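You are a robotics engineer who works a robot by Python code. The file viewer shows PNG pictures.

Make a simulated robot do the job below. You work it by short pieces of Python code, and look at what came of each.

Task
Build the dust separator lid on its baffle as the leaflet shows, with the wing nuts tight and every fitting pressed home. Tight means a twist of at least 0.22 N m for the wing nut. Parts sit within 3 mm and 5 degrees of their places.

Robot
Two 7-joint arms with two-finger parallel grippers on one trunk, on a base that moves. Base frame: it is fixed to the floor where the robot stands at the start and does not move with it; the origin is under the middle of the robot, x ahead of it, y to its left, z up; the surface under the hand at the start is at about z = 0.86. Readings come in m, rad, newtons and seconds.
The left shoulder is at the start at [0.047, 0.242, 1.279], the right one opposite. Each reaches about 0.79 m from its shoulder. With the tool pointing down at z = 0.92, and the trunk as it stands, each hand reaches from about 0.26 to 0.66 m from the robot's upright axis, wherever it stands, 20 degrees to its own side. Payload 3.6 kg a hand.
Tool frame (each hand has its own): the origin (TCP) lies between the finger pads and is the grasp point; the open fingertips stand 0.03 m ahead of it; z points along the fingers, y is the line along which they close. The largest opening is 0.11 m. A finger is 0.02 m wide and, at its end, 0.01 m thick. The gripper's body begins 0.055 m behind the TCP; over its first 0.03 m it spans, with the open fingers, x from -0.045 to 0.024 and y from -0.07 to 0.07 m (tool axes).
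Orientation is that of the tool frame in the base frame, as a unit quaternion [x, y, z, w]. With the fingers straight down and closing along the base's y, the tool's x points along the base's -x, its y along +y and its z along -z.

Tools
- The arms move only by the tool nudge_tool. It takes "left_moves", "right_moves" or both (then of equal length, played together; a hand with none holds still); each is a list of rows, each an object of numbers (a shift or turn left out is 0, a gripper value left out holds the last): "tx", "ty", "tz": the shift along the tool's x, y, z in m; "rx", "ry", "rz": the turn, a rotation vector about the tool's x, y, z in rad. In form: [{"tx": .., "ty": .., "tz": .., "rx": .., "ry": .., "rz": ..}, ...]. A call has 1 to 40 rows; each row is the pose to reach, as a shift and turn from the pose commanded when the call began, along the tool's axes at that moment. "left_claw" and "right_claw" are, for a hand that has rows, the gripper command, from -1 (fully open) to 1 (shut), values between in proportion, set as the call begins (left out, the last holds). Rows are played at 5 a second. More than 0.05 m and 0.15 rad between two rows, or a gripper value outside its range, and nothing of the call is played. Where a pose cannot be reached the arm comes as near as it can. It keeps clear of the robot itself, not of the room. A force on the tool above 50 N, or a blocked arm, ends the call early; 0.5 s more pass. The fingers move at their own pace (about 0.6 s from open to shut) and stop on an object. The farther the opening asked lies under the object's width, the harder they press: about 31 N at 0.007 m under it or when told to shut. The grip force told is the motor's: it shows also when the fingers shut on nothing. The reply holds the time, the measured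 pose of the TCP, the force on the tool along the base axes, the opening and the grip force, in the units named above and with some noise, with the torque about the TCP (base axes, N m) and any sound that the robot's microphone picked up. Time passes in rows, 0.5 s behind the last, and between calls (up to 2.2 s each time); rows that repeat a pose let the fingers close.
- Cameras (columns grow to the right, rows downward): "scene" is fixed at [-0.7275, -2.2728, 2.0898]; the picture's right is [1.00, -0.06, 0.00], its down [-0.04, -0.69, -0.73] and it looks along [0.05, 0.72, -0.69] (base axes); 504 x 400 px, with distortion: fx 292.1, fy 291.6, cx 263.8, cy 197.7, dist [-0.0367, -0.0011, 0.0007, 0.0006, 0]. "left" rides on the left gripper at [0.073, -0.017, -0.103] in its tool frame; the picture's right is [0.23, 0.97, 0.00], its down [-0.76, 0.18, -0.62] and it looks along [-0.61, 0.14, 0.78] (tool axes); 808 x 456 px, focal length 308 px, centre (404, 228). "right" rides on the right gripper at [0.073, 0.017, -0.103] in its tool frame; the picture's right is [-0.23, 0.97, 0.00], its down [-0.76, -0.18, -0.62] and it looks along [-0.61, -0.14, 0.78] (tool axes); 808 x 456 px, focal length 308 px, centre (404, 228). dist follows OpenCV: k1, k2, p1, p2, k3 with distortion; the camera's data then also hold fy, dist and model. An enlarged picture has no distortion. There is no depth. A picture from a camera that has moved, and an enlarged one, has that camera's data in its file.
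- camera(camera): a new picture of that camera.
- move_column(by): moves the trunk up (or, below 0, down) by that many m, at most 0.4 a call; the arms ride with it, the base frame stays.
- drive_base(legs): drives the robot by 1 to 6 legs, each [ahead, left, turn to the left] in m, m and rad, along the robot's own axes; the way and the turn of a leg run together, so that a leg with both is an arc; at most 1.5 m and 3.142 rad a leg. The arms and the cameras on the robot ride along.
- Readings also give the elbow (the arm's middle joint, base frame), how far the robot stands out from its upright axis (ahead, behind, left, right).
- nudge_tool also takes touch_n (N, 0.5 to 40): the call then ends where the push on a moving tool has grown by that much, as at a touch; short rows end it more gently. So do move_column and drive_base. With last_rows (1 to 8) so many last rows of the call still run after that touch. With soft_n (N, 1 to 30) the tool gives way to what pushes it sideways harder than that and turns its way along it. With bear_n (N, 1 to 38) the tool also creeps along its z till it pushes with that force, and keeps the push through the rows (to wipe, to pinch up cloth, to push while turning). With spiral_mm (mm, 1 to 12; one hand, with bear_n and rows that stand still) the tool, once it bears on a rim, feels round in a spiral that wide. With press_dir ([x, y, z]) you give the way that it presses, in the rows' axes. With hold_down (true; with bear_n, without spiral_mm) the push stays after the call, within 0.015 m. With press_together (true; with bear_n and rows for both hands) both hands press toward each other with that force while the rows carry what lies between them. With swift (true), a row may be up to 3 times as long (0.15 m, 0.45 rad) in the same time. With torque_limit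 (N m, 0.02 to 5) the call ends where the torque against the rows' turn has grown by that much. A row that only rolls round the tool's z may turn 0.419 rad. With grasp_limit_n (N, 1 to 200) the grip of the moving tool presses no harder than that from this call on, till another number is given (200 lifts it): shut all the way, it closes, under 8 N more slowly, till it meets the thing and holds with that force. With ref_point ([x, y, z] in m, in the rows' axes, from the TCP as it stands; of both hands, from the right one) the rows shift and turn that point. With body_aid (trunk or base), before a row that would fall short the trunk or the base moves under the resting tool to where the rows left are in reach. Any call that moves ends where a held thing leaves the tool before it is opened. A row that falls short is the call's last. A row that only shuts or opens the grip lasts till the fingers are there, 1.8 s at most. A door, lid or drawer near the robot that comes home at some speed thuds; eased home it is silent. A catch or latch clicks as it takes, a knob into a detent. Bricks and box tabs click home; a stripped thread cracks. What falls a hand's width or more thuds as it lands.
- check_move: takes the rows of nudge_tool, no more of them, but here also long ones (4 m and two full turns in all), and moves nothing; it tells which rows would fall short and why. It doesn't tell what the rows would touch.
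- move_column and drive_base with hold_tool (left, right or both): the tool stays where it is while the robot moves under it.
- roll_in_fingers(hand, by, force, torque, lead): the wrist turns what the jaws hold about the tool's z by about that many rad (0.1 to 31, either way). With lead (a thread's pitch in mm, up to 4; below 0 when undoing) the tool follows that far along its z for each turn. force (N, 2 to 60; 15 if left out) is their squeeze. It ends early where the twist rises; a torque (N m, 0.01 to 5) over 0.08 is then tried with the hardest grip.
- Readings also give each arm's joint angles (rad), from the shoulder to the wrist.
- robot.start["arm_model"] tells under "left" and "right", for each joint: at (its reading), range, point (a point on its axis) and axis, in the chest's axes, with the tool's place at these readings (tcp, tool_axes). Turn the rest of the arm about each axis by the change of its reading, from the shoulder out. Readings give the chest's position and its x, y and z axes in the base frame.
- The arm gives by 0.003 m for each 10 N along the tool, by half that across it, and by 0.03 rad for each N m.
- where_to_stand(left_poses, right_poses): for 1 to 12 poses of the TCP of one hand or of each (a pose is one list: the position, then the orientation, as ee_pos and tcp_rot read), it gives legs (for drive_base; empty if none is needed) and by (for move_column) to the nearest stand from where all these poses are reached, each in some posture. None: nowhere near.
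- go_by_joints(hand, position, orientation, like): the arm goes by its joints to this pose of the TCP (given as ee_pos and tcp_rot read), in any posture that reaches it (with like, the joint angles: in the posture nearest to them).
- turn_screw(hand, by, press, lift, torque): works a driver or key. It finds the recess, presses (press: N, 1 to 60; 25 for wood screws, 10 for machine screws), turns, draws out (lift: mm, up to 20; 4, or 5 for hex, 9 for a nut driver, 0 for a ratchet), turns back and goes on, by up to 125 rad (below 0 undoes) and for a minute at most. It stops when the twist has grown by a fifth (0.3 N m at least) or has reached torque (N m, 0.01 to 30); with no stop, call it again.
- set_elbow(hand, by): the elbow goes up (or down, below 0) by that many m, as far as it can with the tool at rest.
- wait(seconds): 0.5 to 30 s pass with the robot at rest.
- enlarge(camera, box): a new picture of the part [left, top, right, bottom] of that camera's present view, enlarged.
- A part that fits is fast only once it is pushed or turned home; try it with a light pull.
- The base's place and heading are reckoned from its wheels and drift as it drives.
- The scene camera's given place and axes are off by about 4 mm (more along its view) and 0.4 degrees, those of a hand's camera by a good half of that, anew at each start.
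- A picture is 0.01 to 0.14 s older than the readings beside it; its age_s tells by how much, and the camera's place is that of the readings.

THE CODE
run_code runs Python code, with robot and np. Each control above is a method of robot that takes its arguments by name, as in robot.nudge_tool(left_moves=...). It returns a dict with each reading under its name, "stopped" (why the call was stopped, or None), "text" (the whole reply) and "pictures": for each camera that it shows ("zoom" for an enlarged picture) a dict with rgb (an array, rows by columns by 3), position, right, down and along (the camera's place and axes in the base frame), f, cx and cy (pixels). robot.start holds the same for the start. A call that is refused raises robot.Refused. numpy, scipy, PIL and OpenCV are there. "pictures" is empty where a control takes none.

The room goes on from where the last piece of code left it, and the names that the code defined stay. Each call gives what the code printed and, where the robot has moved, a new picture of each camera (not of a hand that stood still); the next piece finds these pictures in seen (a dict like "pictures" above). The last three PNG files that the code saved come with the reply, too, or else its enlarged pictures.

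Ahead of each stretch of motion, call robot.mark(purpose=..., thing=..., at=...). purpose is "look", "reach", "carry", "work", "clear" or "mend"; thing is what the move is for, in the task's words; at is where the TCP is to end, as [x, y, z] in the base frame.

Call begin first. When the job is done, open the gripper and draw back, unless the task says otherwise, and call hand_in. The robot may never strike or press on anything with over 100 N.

Request:
begin()

```text
The code runs in /workdir/runs/start0.
time_s: 0.0
left_ee_pos: [0.4104, -0.0377, 1.2344]
left_tcp_rot: [-0.001, 1.0, 0.0, 0.001]
left_wrist_force: [0.9, 0.1, 0.0]
left_moment: [0.02, 0.01, 0.0]
left_width: 0.11
left_finger_force: 0.1
left_joint angles: [2.164, 0.08, -1.742, 1.496, -1.614, 1.813, -2.358]
left_elbow: [0.319, 0.2369, 1.4294]
right_ee_pos: [0.3109, -0.3591, 1.2806]
right_tcp_rot: [-0.002, 1.0, 0.0, 0.001]
right_wrist_force: [0.1, 0.3, -0.4]
right_moment: [0.04, 0.0, 0.02]
right_width: 0.1101
right_finger_force: 0.0
right_joint angles: [0.223, 2.311, 0.113, 2.115, 2.861, -1.703, 0.986]
right_elbow: [0.0467, -0.4719, 1.4928]
trunk travel left (down, up): [-0.394, 0.369]
robot x, y, heading: [-0.0024, 0.0031, -0.001]
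stands out: [0.469, 0.27, 0.305, 0.548]
chest position: [0.0286, 0.0004, 1.281]
chest axes: [[0.9971, 0.0, -0.0767], [0.0, 1.0, 0.0002], [0.0767, -0.0002, 0.9971]]
at 0 s; pictures: scene, right, left
```

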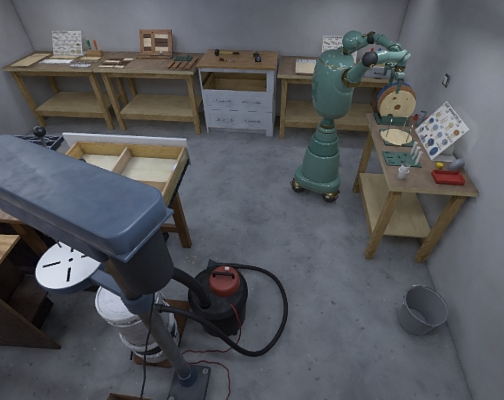

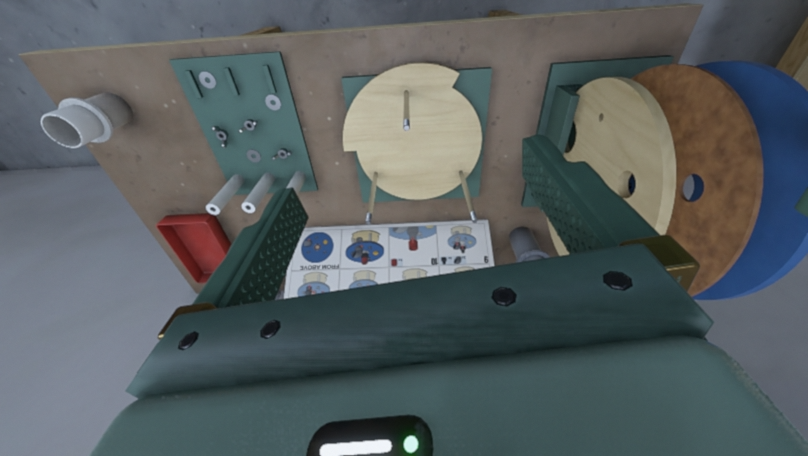

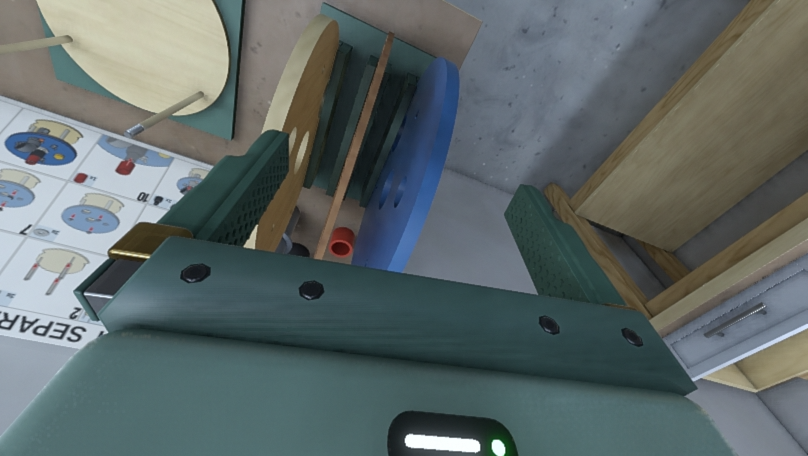

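```python
import json
from PIL import Image
print(robot.start.keys())
print(robot.start['arm_model'])
for c,p in robot.start['pictures'].items():
    print(c,{k:(v if k!='rgb' else v.shape) for k,v in p.items()})
def save(p,name):
    Image.fromarray(p['rgb'].astype(np.uint8)).save(name)
r=robot.enlarge(camera='scene',box=[400,90,484,174]); z=r['pictures']['zoom']; print(z['rgb'].shape); save(z,'a.png')
r=robot.enlarge(camera='scene',box=[350,70,480,200]); z=r['pictures']['zoom']; save(z,'b.png')
print(r['text'])
```

```text
dict_keys(['stopped', 'text', 'time_s', 'left_ee_pos', 'left_tcp_rot', 'left_wrist_force', 'left_moment', 'left_width', 'left_finger_force', 'left_joint angles', 'left_elbow', 'right_ee_pos', 'right_tcp_rot', 'right_wrist_force', 'right_moment', 'right_width', 'right_finger_force', 'right_joint angles', 'right_elbow', 'trunk travel left (down, up)', 'robot x, y, heading', 'stands out', 'chest position', 'chest axes', 'pictures', 'arm_model'])
{'left': {'at': [2.16456, 0.08081, -1.74114, 1.49522, -1.6146, 1.81287, -2.35742], 'range': [[-1.15192, 2.96706], [-0.40143, 2.56563], [-2.56563, 2.56563], [0.03491, 2.51327], [-2.86234, 2.86234], [-2.86234, 2.86234], [-3.00197, 3.00197]], 'point': [[0.0195, 0.1739, 0.0002], [0.0195, 0.2419, 0.0002], [0.0968, 0.2495, 0.0524], [0.2819, 0.2385, 0.1715], [0.326, 0.1533, 0.183], [0.3696, -0.0373, 0.1726], [0.3739, -0.0374, 0.1177]], 'axis': [[0.0, -1.0, 0.0002], [-0.5599, 0.0002, 0.8286], [-0.8259, -0.0808, -0.558], [0.5404, 0.1688, -0.8243], [-0.2227, 0.9734, 0.0533], [0.5701, 0.6143, 0.5456], [-0.077, 0.0002, 0.997]], 'slides': [False, False, False, False, False, False, False], 'tcp': [0.3843, -0.0374, -0.0169], 'tool_axes': [[-0.997, -0.0019, -0.077], [-0.0018, 1.0, -0.0003], [0.077, -0.0002, -0.997]]}, 'right':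 {'at': [0.22393, 2.31064, 0.11292, 2.11499, 2.8599, -1.70309, 0.98559], 'range': [[-1.15192, 2.96706], [-0.40143, 2.56563], [-2.56563, 2.56563], [0.03491, 2.51327], [-2.86234, 2.86234], [-2.86234, 2.86234], [-3.00197, 3.00197]], 'point': [[0.0195, -0.1734, 0.0003], [0.0195, -0.2415, 0.0003], [0.0054, -0.3106, 0.0618], [0.0004, -0.4696, 0.2142], [0.0931, -0.4457, 0.2276], [0.2675, -0.3581, 0.2116], [0.2718, -0.3581, 0.1568]], 'axis': [[0.0, -1.0, 0.0002], [-0.9749, 0.0, -0.2225], [-0.15, -0.7384, 0.6575], [-0.2731, 0.6701, 0.6903], [0.8907, 0.4473, -0.0818], [0.7601, -0.4762, -0.4421], [0.0782, 0.0, -0.9969]], 'slides': [False, False, False, False, False, False, False], 'tcp': [0.2824, -0.3581, 0.0222], 'tool_axes': [[-0.9969, -0.0028, -0.0782], [-0.0028, 1.0, -0.0002], [0.0782, 0.0, -0.9969]]}}
scene {'position': array([-0.7275, -2.2728,  2.0898]), 'right': array([ 0.998 , -0.0633,  0.    ]), 'down': array([-0.0435, -0.686 , -0.7263]), 'along': array([ 0.046 ,  0.7248, -0.6874]), 'f': 292.1, 'cx': 263.8, 'cy': 197.7, 'fy': 291.6, 'dist': array([-0.0367, -0.0011,  0.0007,  0.0006,  0.    ]), 'model': 'radial', 'age_s': 0.097, 'rgb': (400, 504, 3)}
right {'position': array([ 0.2387, -0.3417,  1.3844]), 'right': array([2.241e-01, 9.746e-01, 8.000e-04]), 'down': array([ 0.7609, -0.1755,  0.6246]), 'along': array([ 0.6089, -0.1393, -0.7809]), 'f': 307.5, 'cx': 404.0, 'cy': 228.0, 'age_s': 0.051, 'rgb': (456, 808, 3)}
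left {'position': array([ 0.3358, -0.0555,  1.3376]), 'right': array([-2.285e-01,  9.735e-01,  6.000e-04]), 'down': array([0.7618, 0.1784, 0.6227]), 'along': array([ 0.6061,  0.1428, -0.7824]), 'f': 307.5, 'cx': 404.0, 'cy': 228.0, 'age_s': 0.023, 'rgb': (456, 808, 3)}
(396, 504, 3)
2.95 times; it has an f, cx and cy of its own
at 0 s; pictures: a.png, b.png
```

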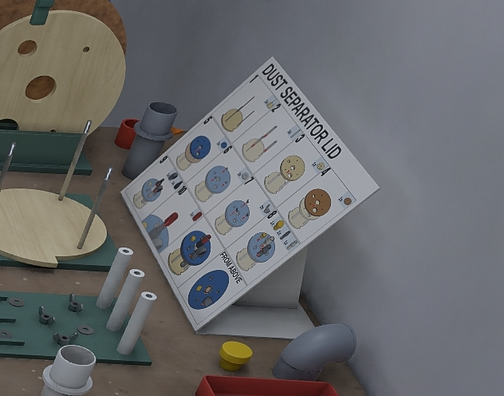

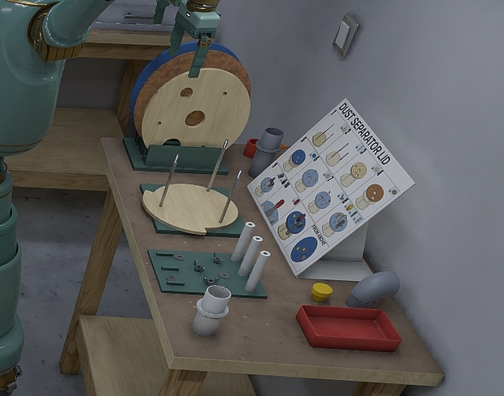

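```python
def zoom(cam,box,name=None,rot=0):
    r=robot.enlarge(camera=cam,box=list(box)); z=r['pictures']['zoom']
    if name:
        im=Image.fromarray(z['rgb'].astype(np.uint8))
        if rot: im=im.rotate(rot,expand=True)
        im.save(name)
    return z
z=zoom('right',[280,200,500,324],'a.png',180); print(z['rgb'].shape)
z=zoom('left',[0,90,220,350],'b.png',180); print(z['rgb'].shape)
z=zoom('scene',[415,98,471,162],'c.png'); print(z['rgb'].shape)
```

```text
(456, 808, 3)
(456, 808, 3)
(396, 504, 3)
at 0 s; pictures: a.png, b.png, c.png
```

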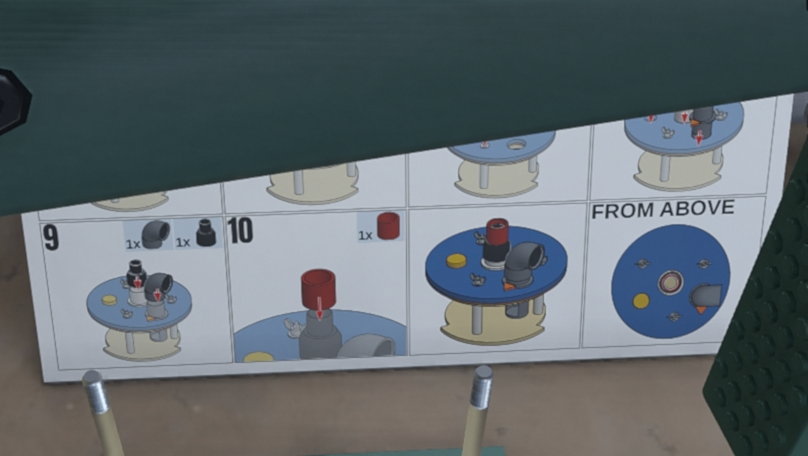

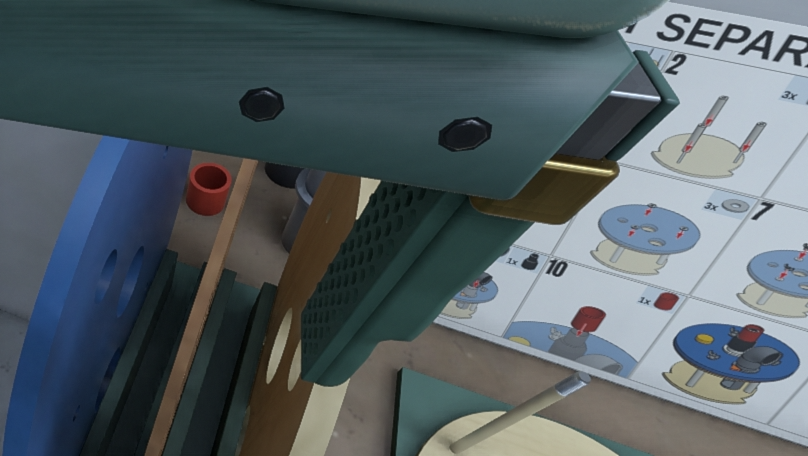

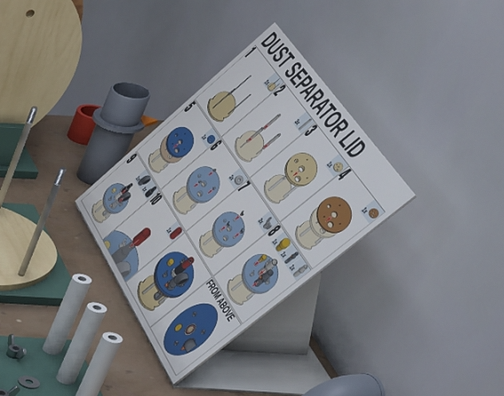

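```python
import cv2
z=zoom('scene',[415,98,471,162]); print({k:v for k,v in z.items() if k!='rgb'})
src=np.float32([[274,23],[416,197],[174,384],[76,200]])
W,H=1200,900
M=cv2.getPerspectiveTransform(src,np.float32([[0,0],[W,0],[W,H],[0,H]]))
im=cv2.warpPerspective(z['rgb'],M,(W,H),flags=cv2.INTER_CUBIC)
Image.fromarray(im).save('a.png')
z=zoom('right',[280,215,415,291],'b.png',180)
z=zoom('right',[370,205,505,281],'c.png',180)
```

```text
{'position': array([-0.7275, -2.2728,  2.0898]), 'right': array([ 0.998 , -0.0633,  0.    ]), 'down': array([-0.0435, -0.686 , -0.7263]), 'along': array([ 0.046 ,  0.7248, -0.6874]), 'f': 1742.5, 'cx': -836.6, 'cy': 611.3, 'age_s': 0.097}
at 0 s; pictures: a.png, b.png, c.png
```

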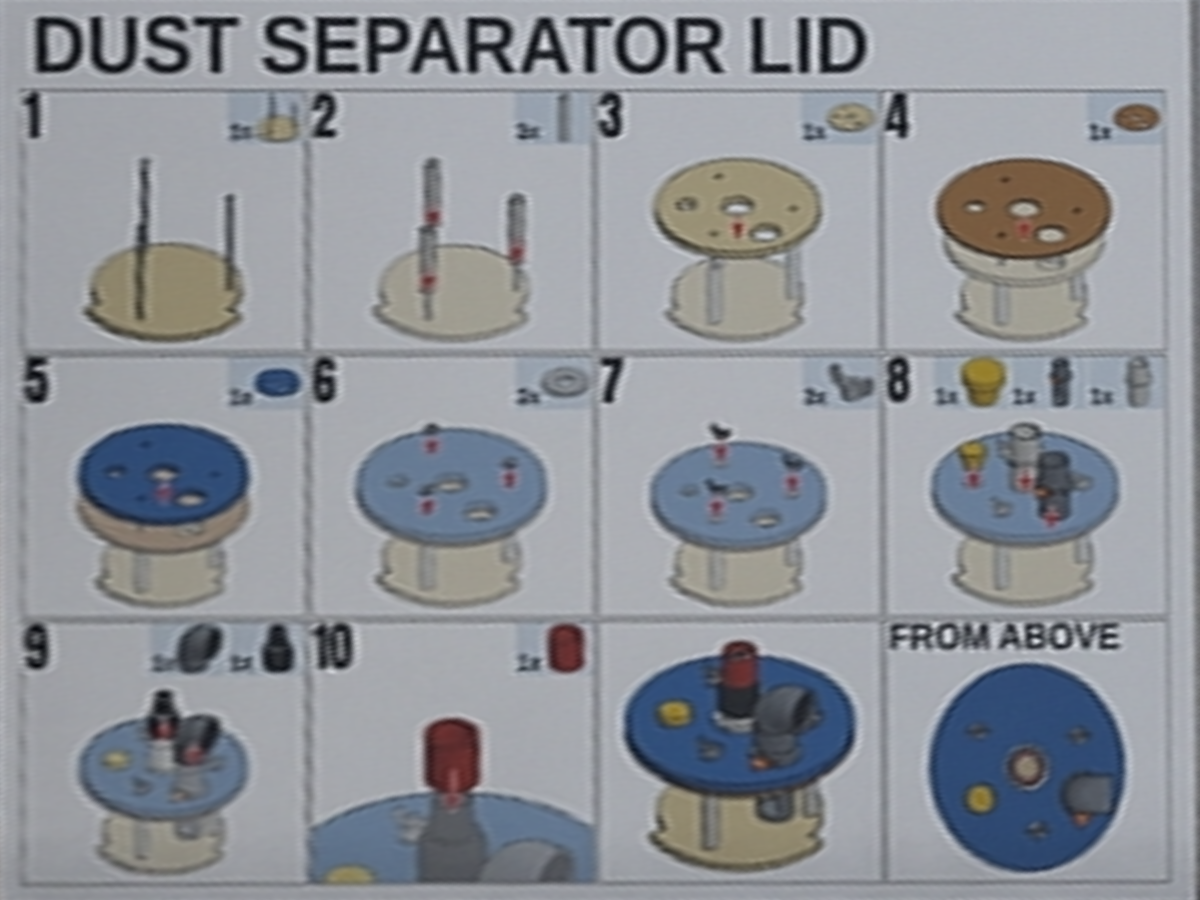

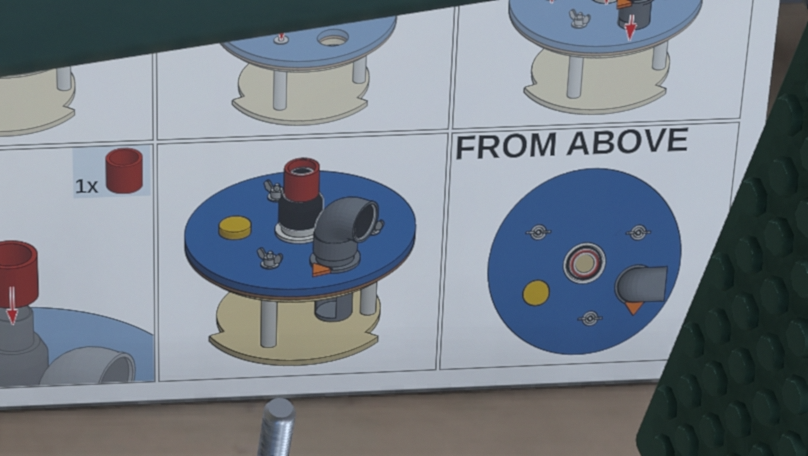

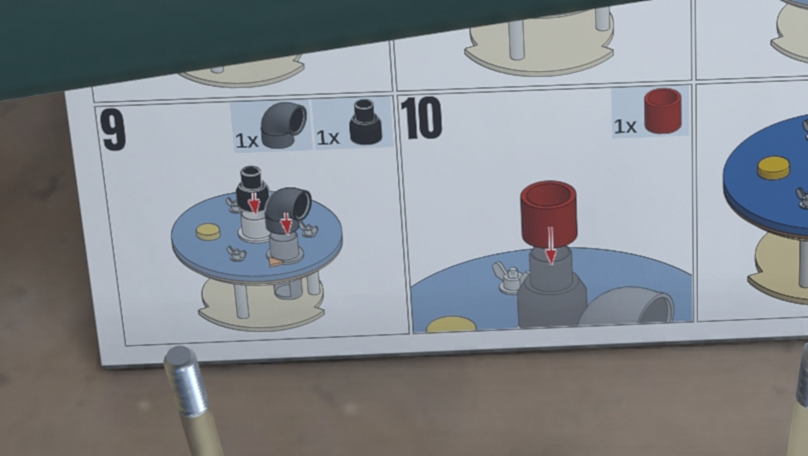

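```python
Z={}
Z['r_base']=zoom('right',[320,50,520,230],'a.png')
Z['r_small']=zoom('right',[160,45,340,225],'b.png')
Z['r_discs']=zoom('right',[500,40,808,310],'c.png')
for k in Z: print(k,{a:b for a,b in Z[k].items() if a!='rgb'})
```

```text
r_base {'position': array([ 0.2387, -0.3417,  1.3844]), 'right': array([2.241e-01, 9.746e-01, 8.000e-04]), 'down': array([ 0.7609, -0.1755,  0.6246]), 'along': array([ 0.6089, -0.1393, -0.7809]), 'f': 779.0, 'cx': 363.5, 'cy': 450.9, 'age_s': 0.051}
r_small {'position': array([ 0.2387, -0.3417,  1.3844]), 'right': array([2.241e-01, 9.746e-01, 8.000e-04]), 'down': array([ 0.7609, -0.1755,  0.6246]), 'along': array([ 0.6089, -0.1393, -0.7809]), 'f': 779.0, 'cx': 794.1, 'cy': 463.6, 'age_s': 0.051}
r_discs {'position': array([ 0.2387, -0.3417,  1.3844]), 'right': array([2.241e-01, 9.746e-01, 8.000e-04]), 'down': array([ 0.7609, -0.1755,  0.6246]), 'along': array([ 0.6089, -0.1393, -0.7809]), 'f': 519.3, 'cx': 125.7, 'cy': 317.5, 'age_s': 0.051}
at 0 s; pictures: a.png, b.png, c.png
```

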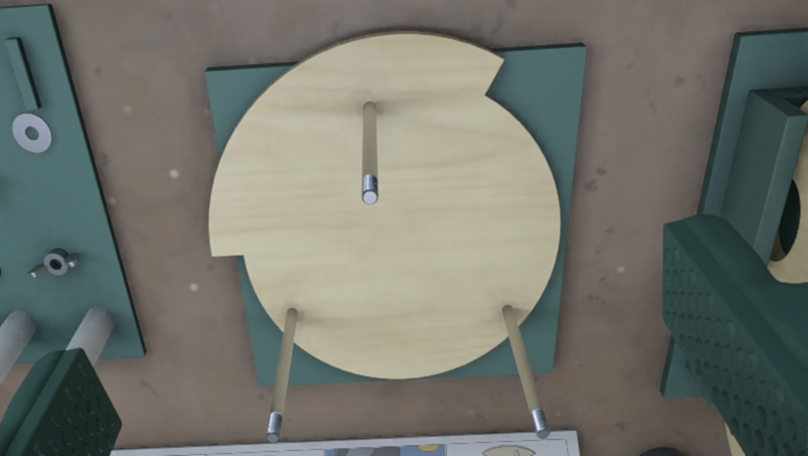

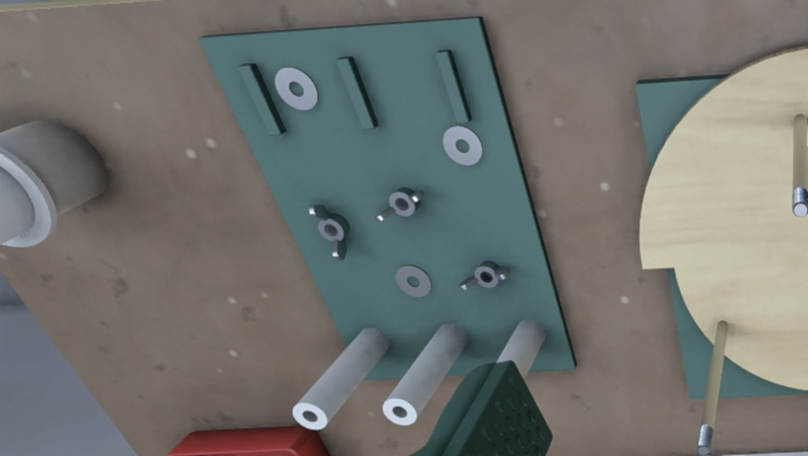

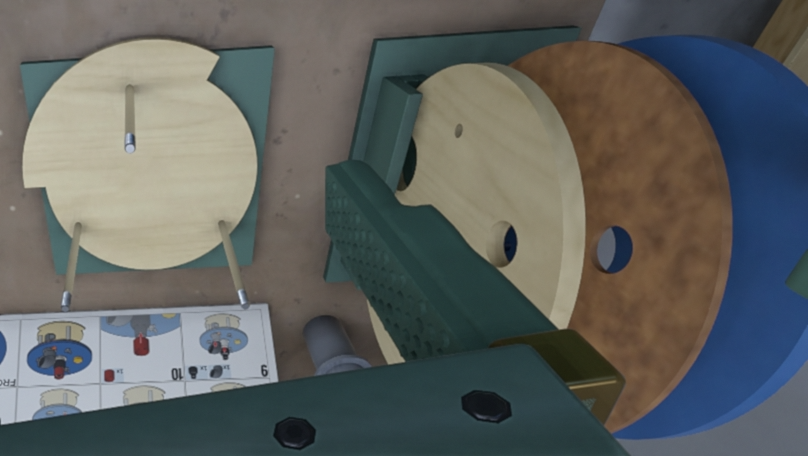

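```python
from scipy.spatial.transform import Rotation as Rot
def ray(p,u,v):
    x=(u-p['cx'])/p['f']; y=(v-p['cy'])/p.get('fy',p['f'])
    if 'dist' in p and p.get('dist') is not None:
        K=np.array([[p['f'],0,p['cx']],[0,p['fy'],p['cy']],[0,0,1]])
        x,y=cv2.undistortPoints(np.array([[[u,v]]],float),K,np.array(p['dist']))[0,0]
    d=np.array(p['along'])+x*np.array(p['right'])+y*np.array(p['down'])
    return np.array(p['position']),d/np.linalg.norm(d)
def proj(p,X):
    X=np.asarray(X,float); d=X-np.array(p['position'])
    zc=d@np.array(p['along']); x=d@np.array(p['right'])/zc; y=d@np.array(p['down'])/zc
    if 'dist' in p:
        k1,k2,p1,p2,k3=p['dist']; r2=x*x+y*y; s=1+k1*r2+k2*r2*r2
        x,y=x*s+2*p1*x*y+p2*(r2+2*x*x), y*s+p1*(r2+2*y*y)+2*p2*x*y
    return np.stack([p['cx']+p['f']*x,p['cy']+p.get('fy',p['f'])*y],-1)
def onz(p,u,v,z):
    o,d=ray(p,u,v); return o+d*(z-o[2])/d[2]
def onplane(p,u,v,P,n):
    o,d=ray(p,u,v); n=np.asarray(n); return o+d*((np.asarray(P)-o)@n)/(d@n)
def tri(*obs):
    A=np.zeros((3,3));b=np.zeros(3);rs=[]
    for p,u,v in obs:
        o,d=ray(p,u,v); Mx=np.eye(3)-np.outer(d,d); A+=Mx;b+=Mx@o; rs.append((o,Mx))
    X=np.linalg.solve(A,b); return X,[round(float(np.linalg.norm(Mx@(X-o))),4) for o,Mx in rs]
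def ortho(p,z,x0,x1,y0,y1,res=0.001,grid=0.05):
    # picture up = +x, right = -y
    xs=np.arange(x1,x0,-res); ys=np.arange(y1,y0,-res)
    Xg,Yg=np.meshgrid(xs,ys,indexing='ij'); P=np.stack([Xg,Yg,np.full_like(Xg,z)],-1)
    uv=proj(p,P).astype(np.float32)
    im=cv2.remap(p['rgb'].astype(np.uint8),uv[...,0],uv[...,1],cv2.INTER_CUBIC)
    im=np.ascontiguousarray(im)
    if grid:
        for x in np.arange(np.ceil(x0/grid)*grid,x1,grid):
            r=int(round((x1-x)/res)); cv2.line(im,(0,r),(12,r),(255,255,0),1); cv2.putText(im,'%.2f'%x,(14,r+4),0,0.4,(255,255,0),1)
        for y in np.arange(np.ceil(y0/grid)*grid,y1,grid):
            c=int(round((y1-y)/res)); cv2.line(im,(c,0),(c,12),(255,255,0),1); cv2.putText(im,'%.2f'%y,(c-18,24),0,0.4,(255,255,0),1)
    return im
S0=robot.start['pictures']
np.set_printoptions(precision=4,suppress=True)
Image.fromarray(ortho(S0['right'],0.86,0.2,0.95,-1.15,0.2,0.0012)).save('a.png')
Image.fromarray(ortho(S0['left'],0.86,0.2,0.95,-0.7,0.5,0.0012)).save('b.png')
Z['s_all']=zoom('scene',[350,70,480,200])
Image.fromarray(ortho(Z['s_all'],0.86,0.2,0.95,-1.15,0.2,0.0012)).save('c.png')
```

```text
at 0 s; pictures: a.png, b.png, c.png
```

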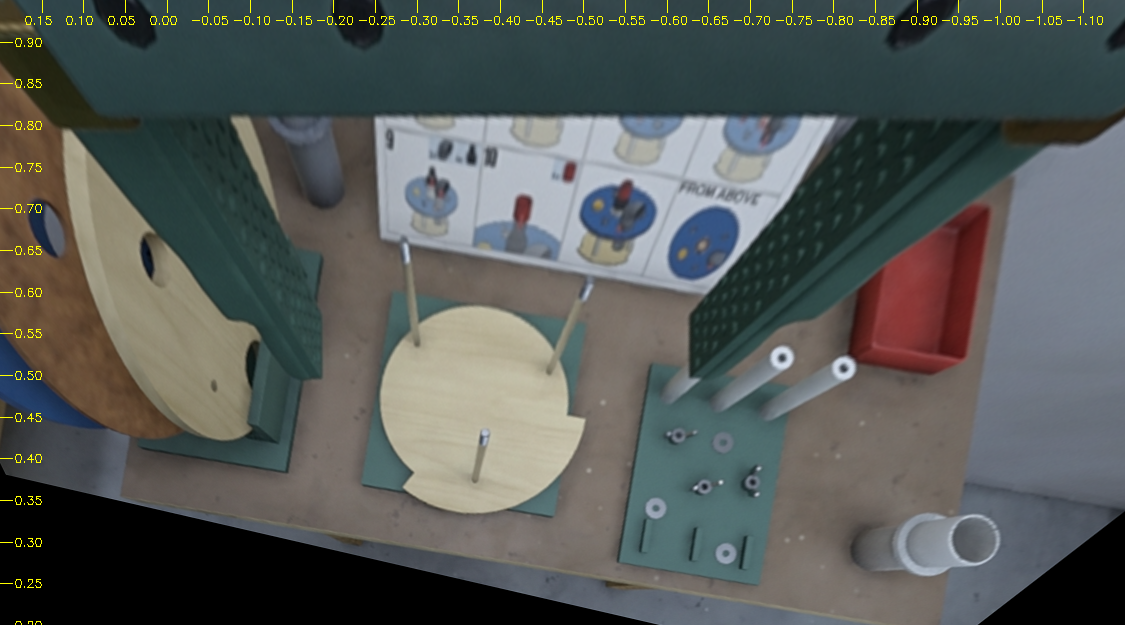

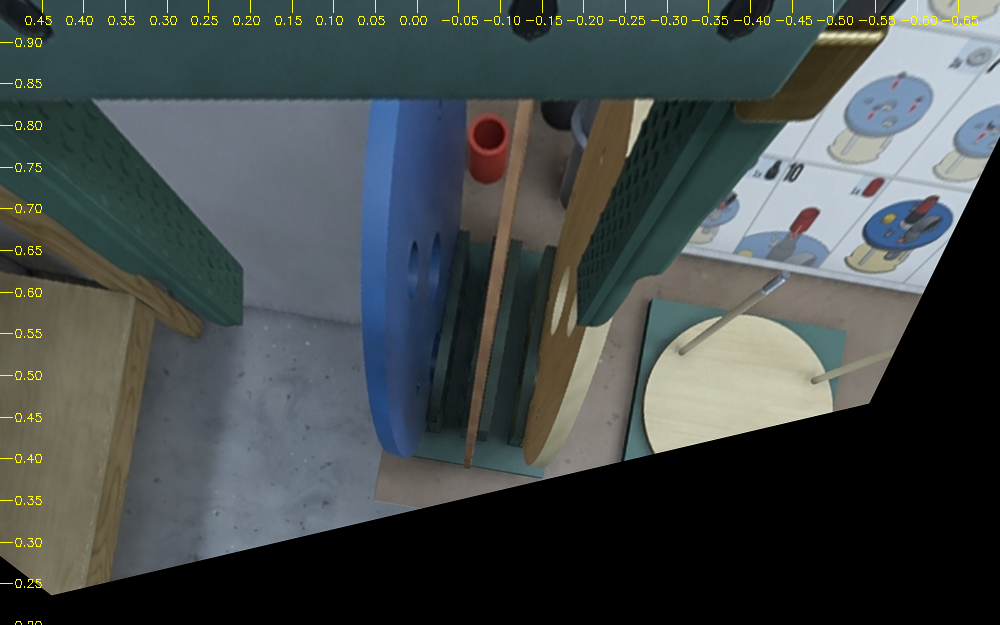

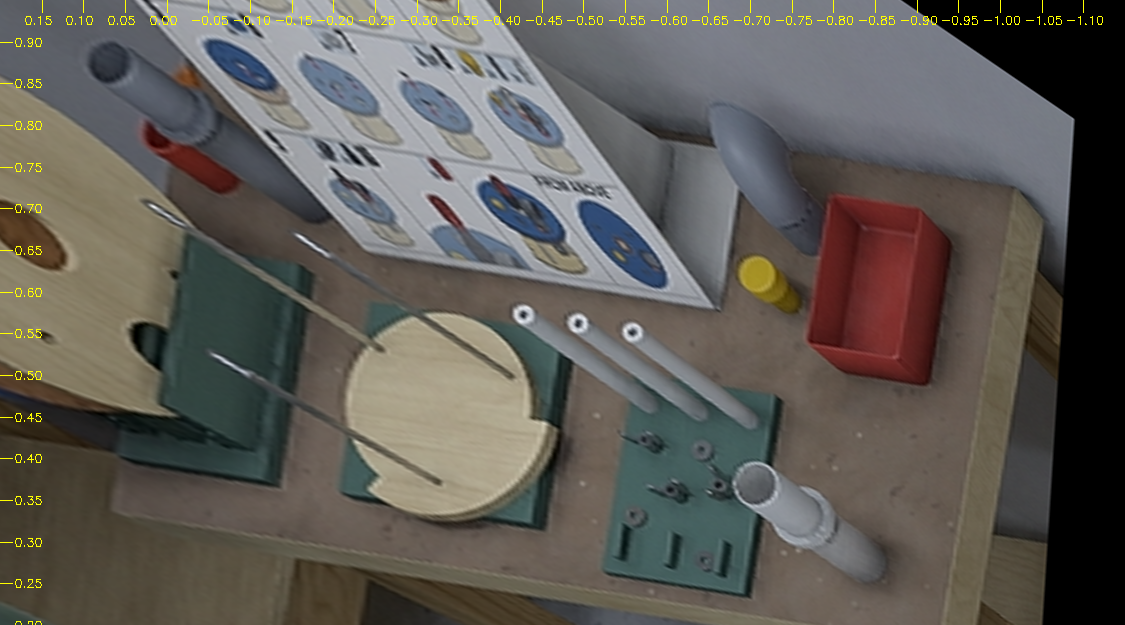

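```python
Z['s_disc']=zoom('scene',[362,70,430,138],'a.png')
Z['s_small']=zoom('scene',[375,135,435,190],'b.png')
Z['s_far']=zoom('scene',[420,145,476,195],'c.png')
```

```text
at 0 s; pictures: a.png, b.png, c.png
```

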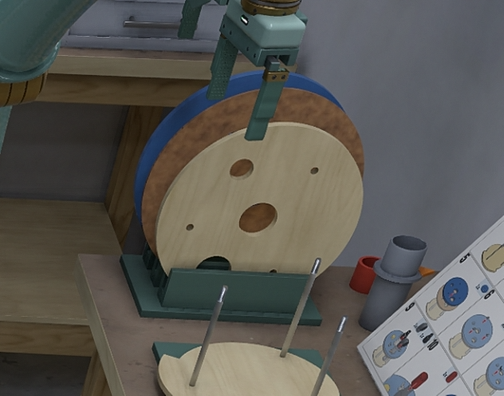

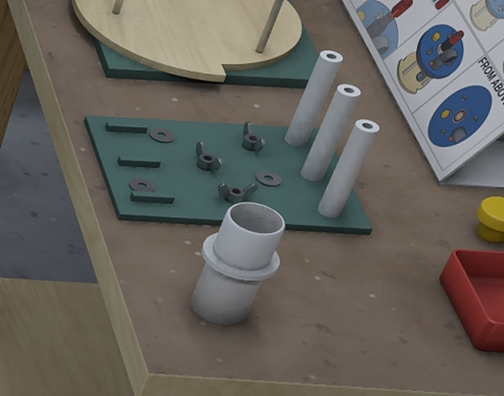

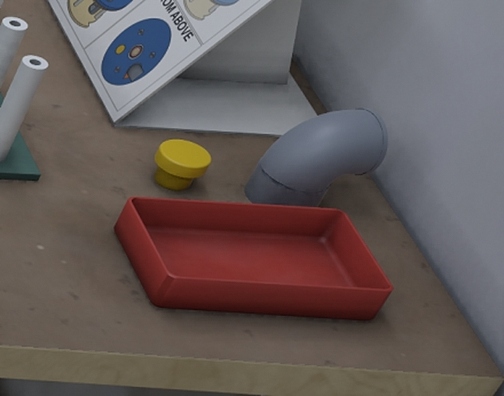

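```python
Z['r_w']=zoom('right',[175,55,310,131],'a.png')
Z['r_n']=zoom('right',[185,110,320,186],'b.png')
Z['l_rack']=zoom('left',[230,0,480,280],'c.png')
```

```text
at 0 s; pictures: a.png, b.png, c.png
```

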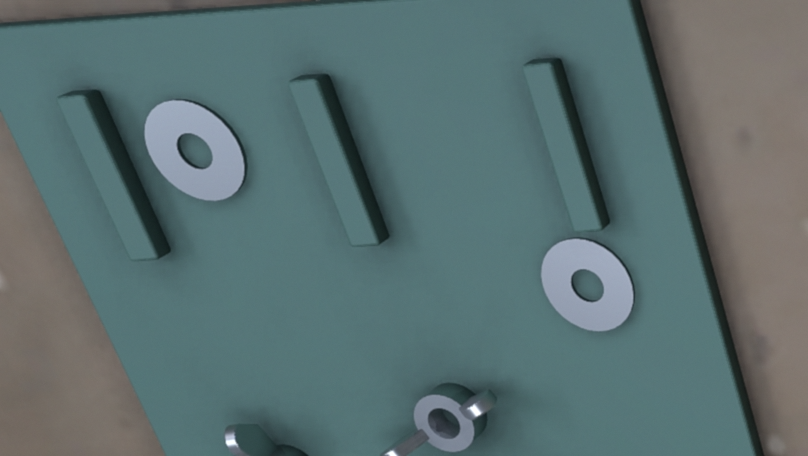

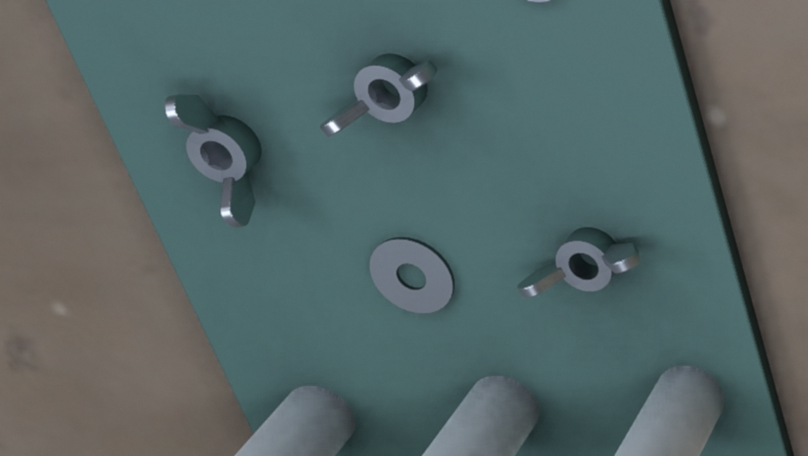

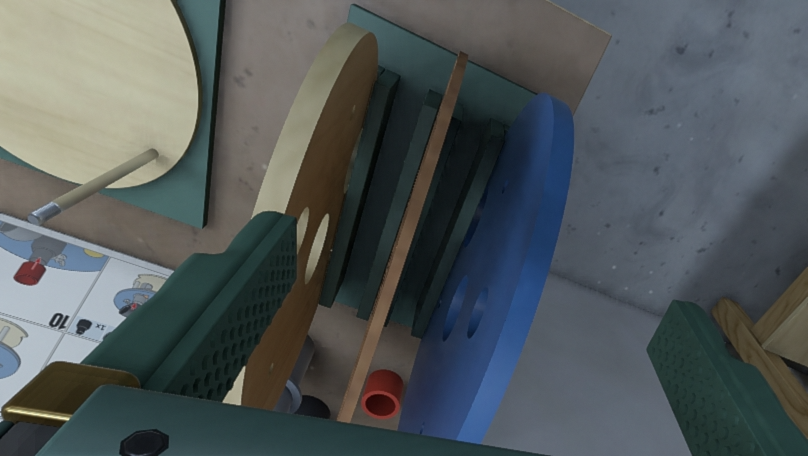

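```python
Z['r_rod1']=zoom('right',[340,70,475,146],'a.png')
Z['r_rod2']=zoom('right',[355,155,490,231],'b.png')
Z['l_rod']=zoom('left',[0,20,220,144],'c.png')
Z['s_rod']=zoom('scene',[375,105,425,155])
```

```text
at 0 s; pictures: a.png, b.png, c.png
```

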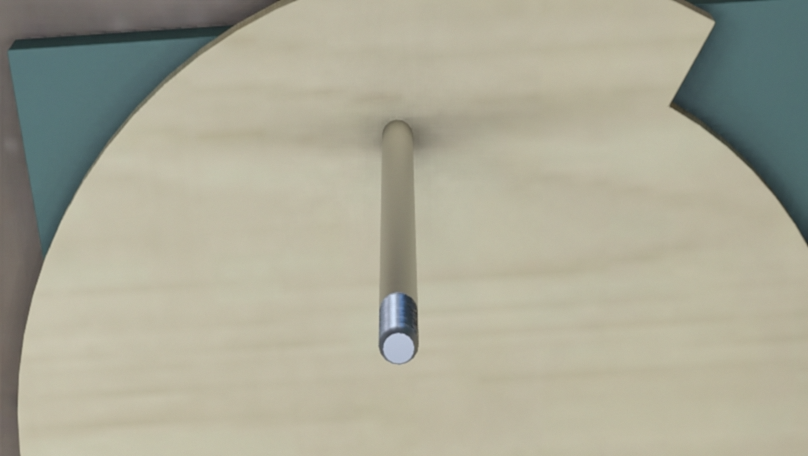

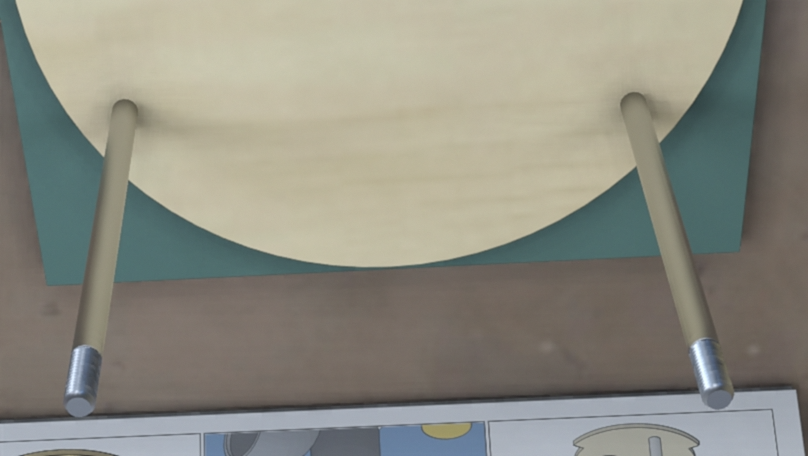

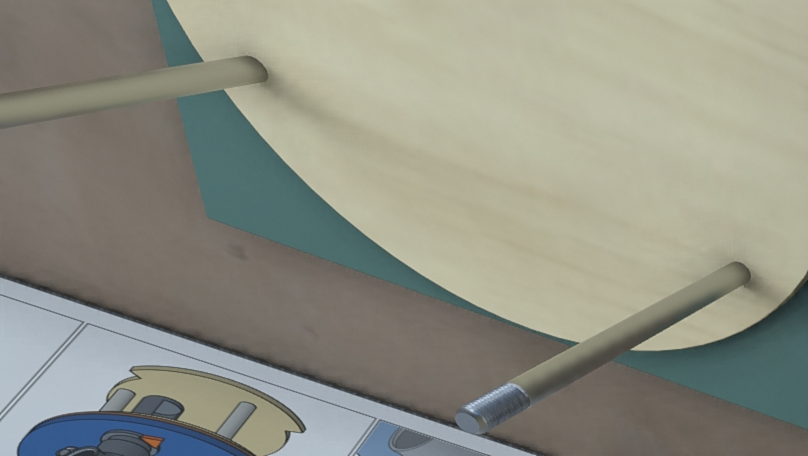

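```python
def big(p,name,box=None,s=2):
    im=Image.fromarray(p['rgb'].astype(np.uint8))
    if box: im=im.crop(box)
    im=im.resize((im.width*s,im.height*s),Image.BICUBIC); im.save(name)
big(Z['s_rod'],'a.png'); big(Z['s_disc'],'b.png'); big(Z['s_small'],'c.png')
```

```text
at 0 s; pictures: a.png, b.png, c.png
```

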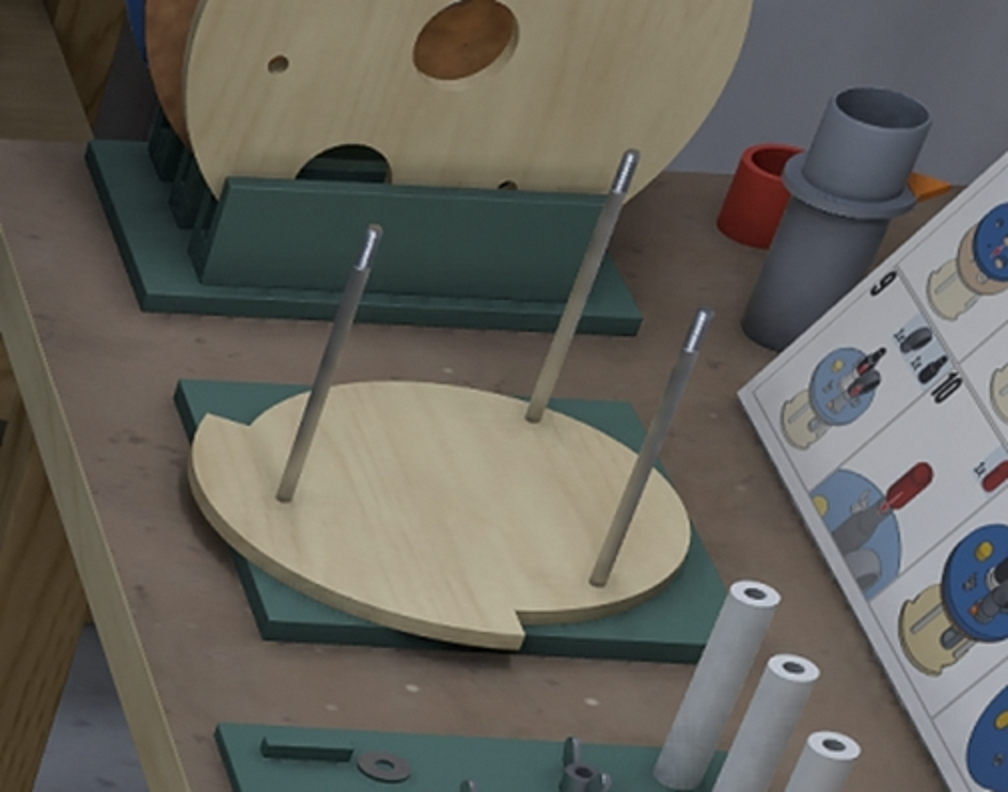

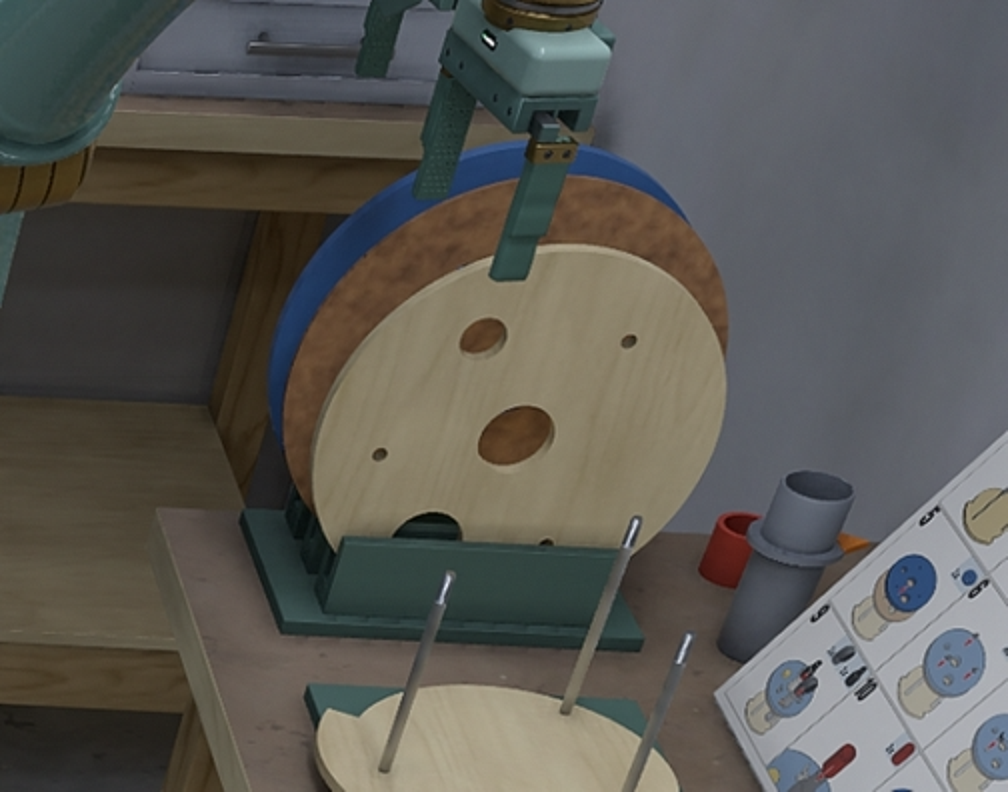

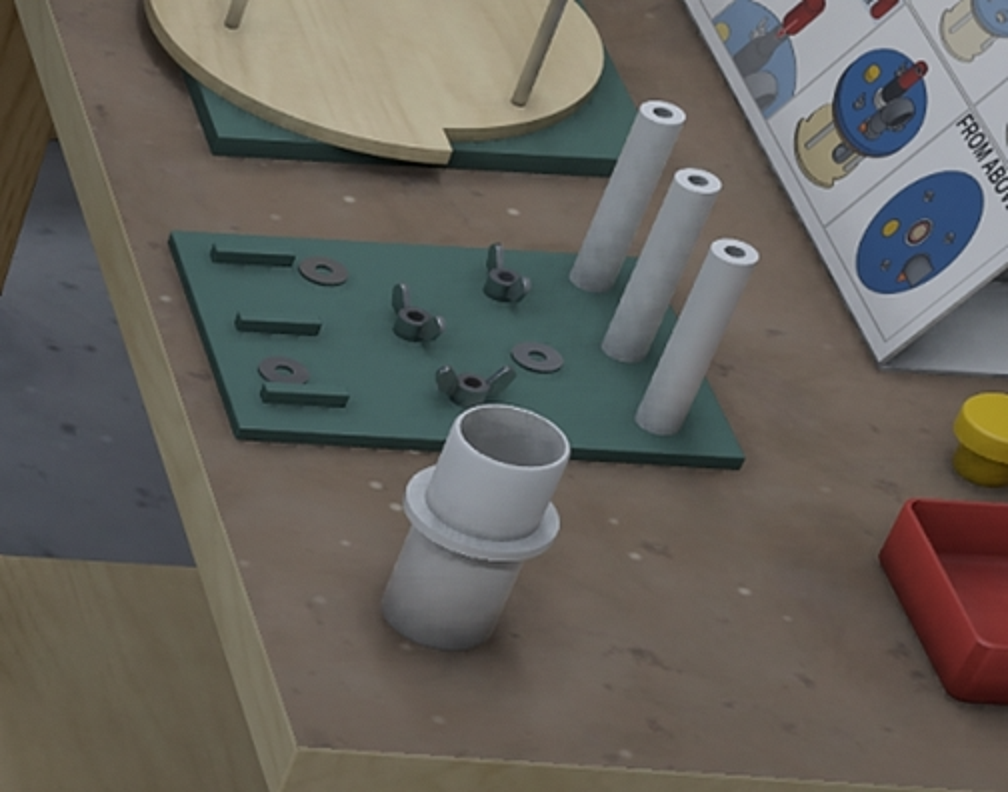

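```python
sr=Z['s_rod']; ss=Z['s_small']
pts={
 'A_top':[(Z['r_rod1'],398.5,348),(sr,374/2,230/2)],
 'A_base':[(Z['r_rod1'],397.5,134),(sr,285/2,496/2)],
 'B_top':[(Z['r_rod2'],718,399),(sr,632/2,154/2),(Z['l_rod'],467,421)],
 'B_base':[(Z['r_rod2'],634,103),(sr,535/2,416/2),(Z['l_rod'],738,275)],
 'C_top':[(Z['r_rod2'],80,407),(sr,706/2,314/2)],
 'C_base':[(Z['r_rod2'],125,109),(sr,598/2,580/2),(Z['l_rod'],253,70)],
 'sp3':[(Z['r_small'],310,415),(ss,735/2,251/2)],
 'sp2':[(Z['r_small'],400,411),(ss,698/2,181/2)],
 'w1':[(Z['r_w'],587,285),(ss,323/2,270/2)],
 'w2':[(Z['r_w'],195,151),(ss,284/2,371/2)],
 'w3':[(Z['r_n'],411,276),(ss,537/2,356/2)],
 'n1':[(Z['r_n'],583,266),(ss,507/2,277/2)],
 'n2':[(Z['r_n'],384,94),(ss,415/2,316/2)],
 'n3':[(Z['r_n'],216,155),(ss,472/2,382/2)],
}
for k,o in pts.items():
    print(k,*tri(*o), tri(o[0],o[2]) if len(o)>2 else '')
```

```text
A_top [ 0.36   -0.3654  1.0335] [0.0082, 0.0082] 
A_base [ 0.3607 -0.3644  0.8854] [0.0081, 0.0081] 
B_top [ 0.514  -0.3004  1.0359] [0.0065, 0.0078, 0.0018] (array([ 0.5191, -0.3022,  1.0353]), [0.0025, 0.0025])
B_base [ 0.5152 -0.3     0.8897] [0.0061, 0.0084, 0.0023] (array([ 0.5188, -0.3011,  0.8915]), [0.0019, 0.0019])
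C_top [ 0.4835 -0.4499  1.0334] [0.0067, 0.0067] 
C_base [ 0.4835 -0.4499  0.8882] [0.0061, 0.0077, 0.0017] (array([ 0.4859, -0.4497,  0.8921]), [0.0022, 0.0022])
sp3 [ 0.4461 -0.7089  0.9697] [0.0055, 0.0055] 
sp2 [ 0.4556 -0.6502  0.9701] [0.0059, 0.0059] 
w1 [ 0.3317 -0.577   0.8711] [0.008, 0.008] 
w2 [ 0.2791 -0.66    0.8698] [0.0077, 0.0077] 
w3 [ 0.4091 -0.6557  0.8715] [0.0071, 0.0071] 
n1 [ 0.4147 -0.5998  0.88  ] [0.0071, 0.0071] 
n2 [ 0.3553 -0.6297  0.8792] [0.0076, 0.0076] 
n3 [ 0.3608 -0.6854  0.879 ] [0.0072, 0.0072]
at 0 s; pictures: none, as the robot has not moved
```

```python
P={}
for k in ['A_top','B_top','C_top']:
    P[k]=onz(*pts[k][0],1.034); print(k,P[k])
for k in ['A_base','B_base','C_base']:
    P[k]=onz(*pts[k][0],0.888); print(k,P[k])
for a,b in ['AB','BC','CA']: print(a,b,np.linalg.norm(P[a+'_top']-P[b+'_top']),np.linalg.norm(P[a+'_base']-P[b+'_base']))
zl=zoom('right',[280,215,415,291])
img=np.rot90(zl['rgb'],2).copy()
Image.fromarray(img).crop((430,100,770,400)).resize((1360,1200),Image.BICUBIC).save('a.png')
Image.fromarray(img).crop((150,120,450,400)).resize((1200,1120),Image.BICUBIC).save('b.png')
Image.fromarray(ortho(Z['r_base'],0.888,0.3,0.62,-0.53,-0.21,0.0004)).save('c.png')
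```

```text
A_top [ 0.3681 -0.3681  1.034 ]
B_top [ 0.5233 -0.3023  1.034 ]
C_top [ 0.4912 -0.4521  1.034 ]
A_base [ 0.3678 -0.3672  0.888 ]
B_base [ 0.523  -0.3012  0.888 ]
C_base [ 0.4904 -0.4513  0.888 ]
A B 0.16852050109001615 0.16857085746525557
B C 0.153200445710191 0.1536339628306427
C A 0.1490287011620739 0.14869863699023142
at 0 s; pictures: a.png, b.png, c.png
```

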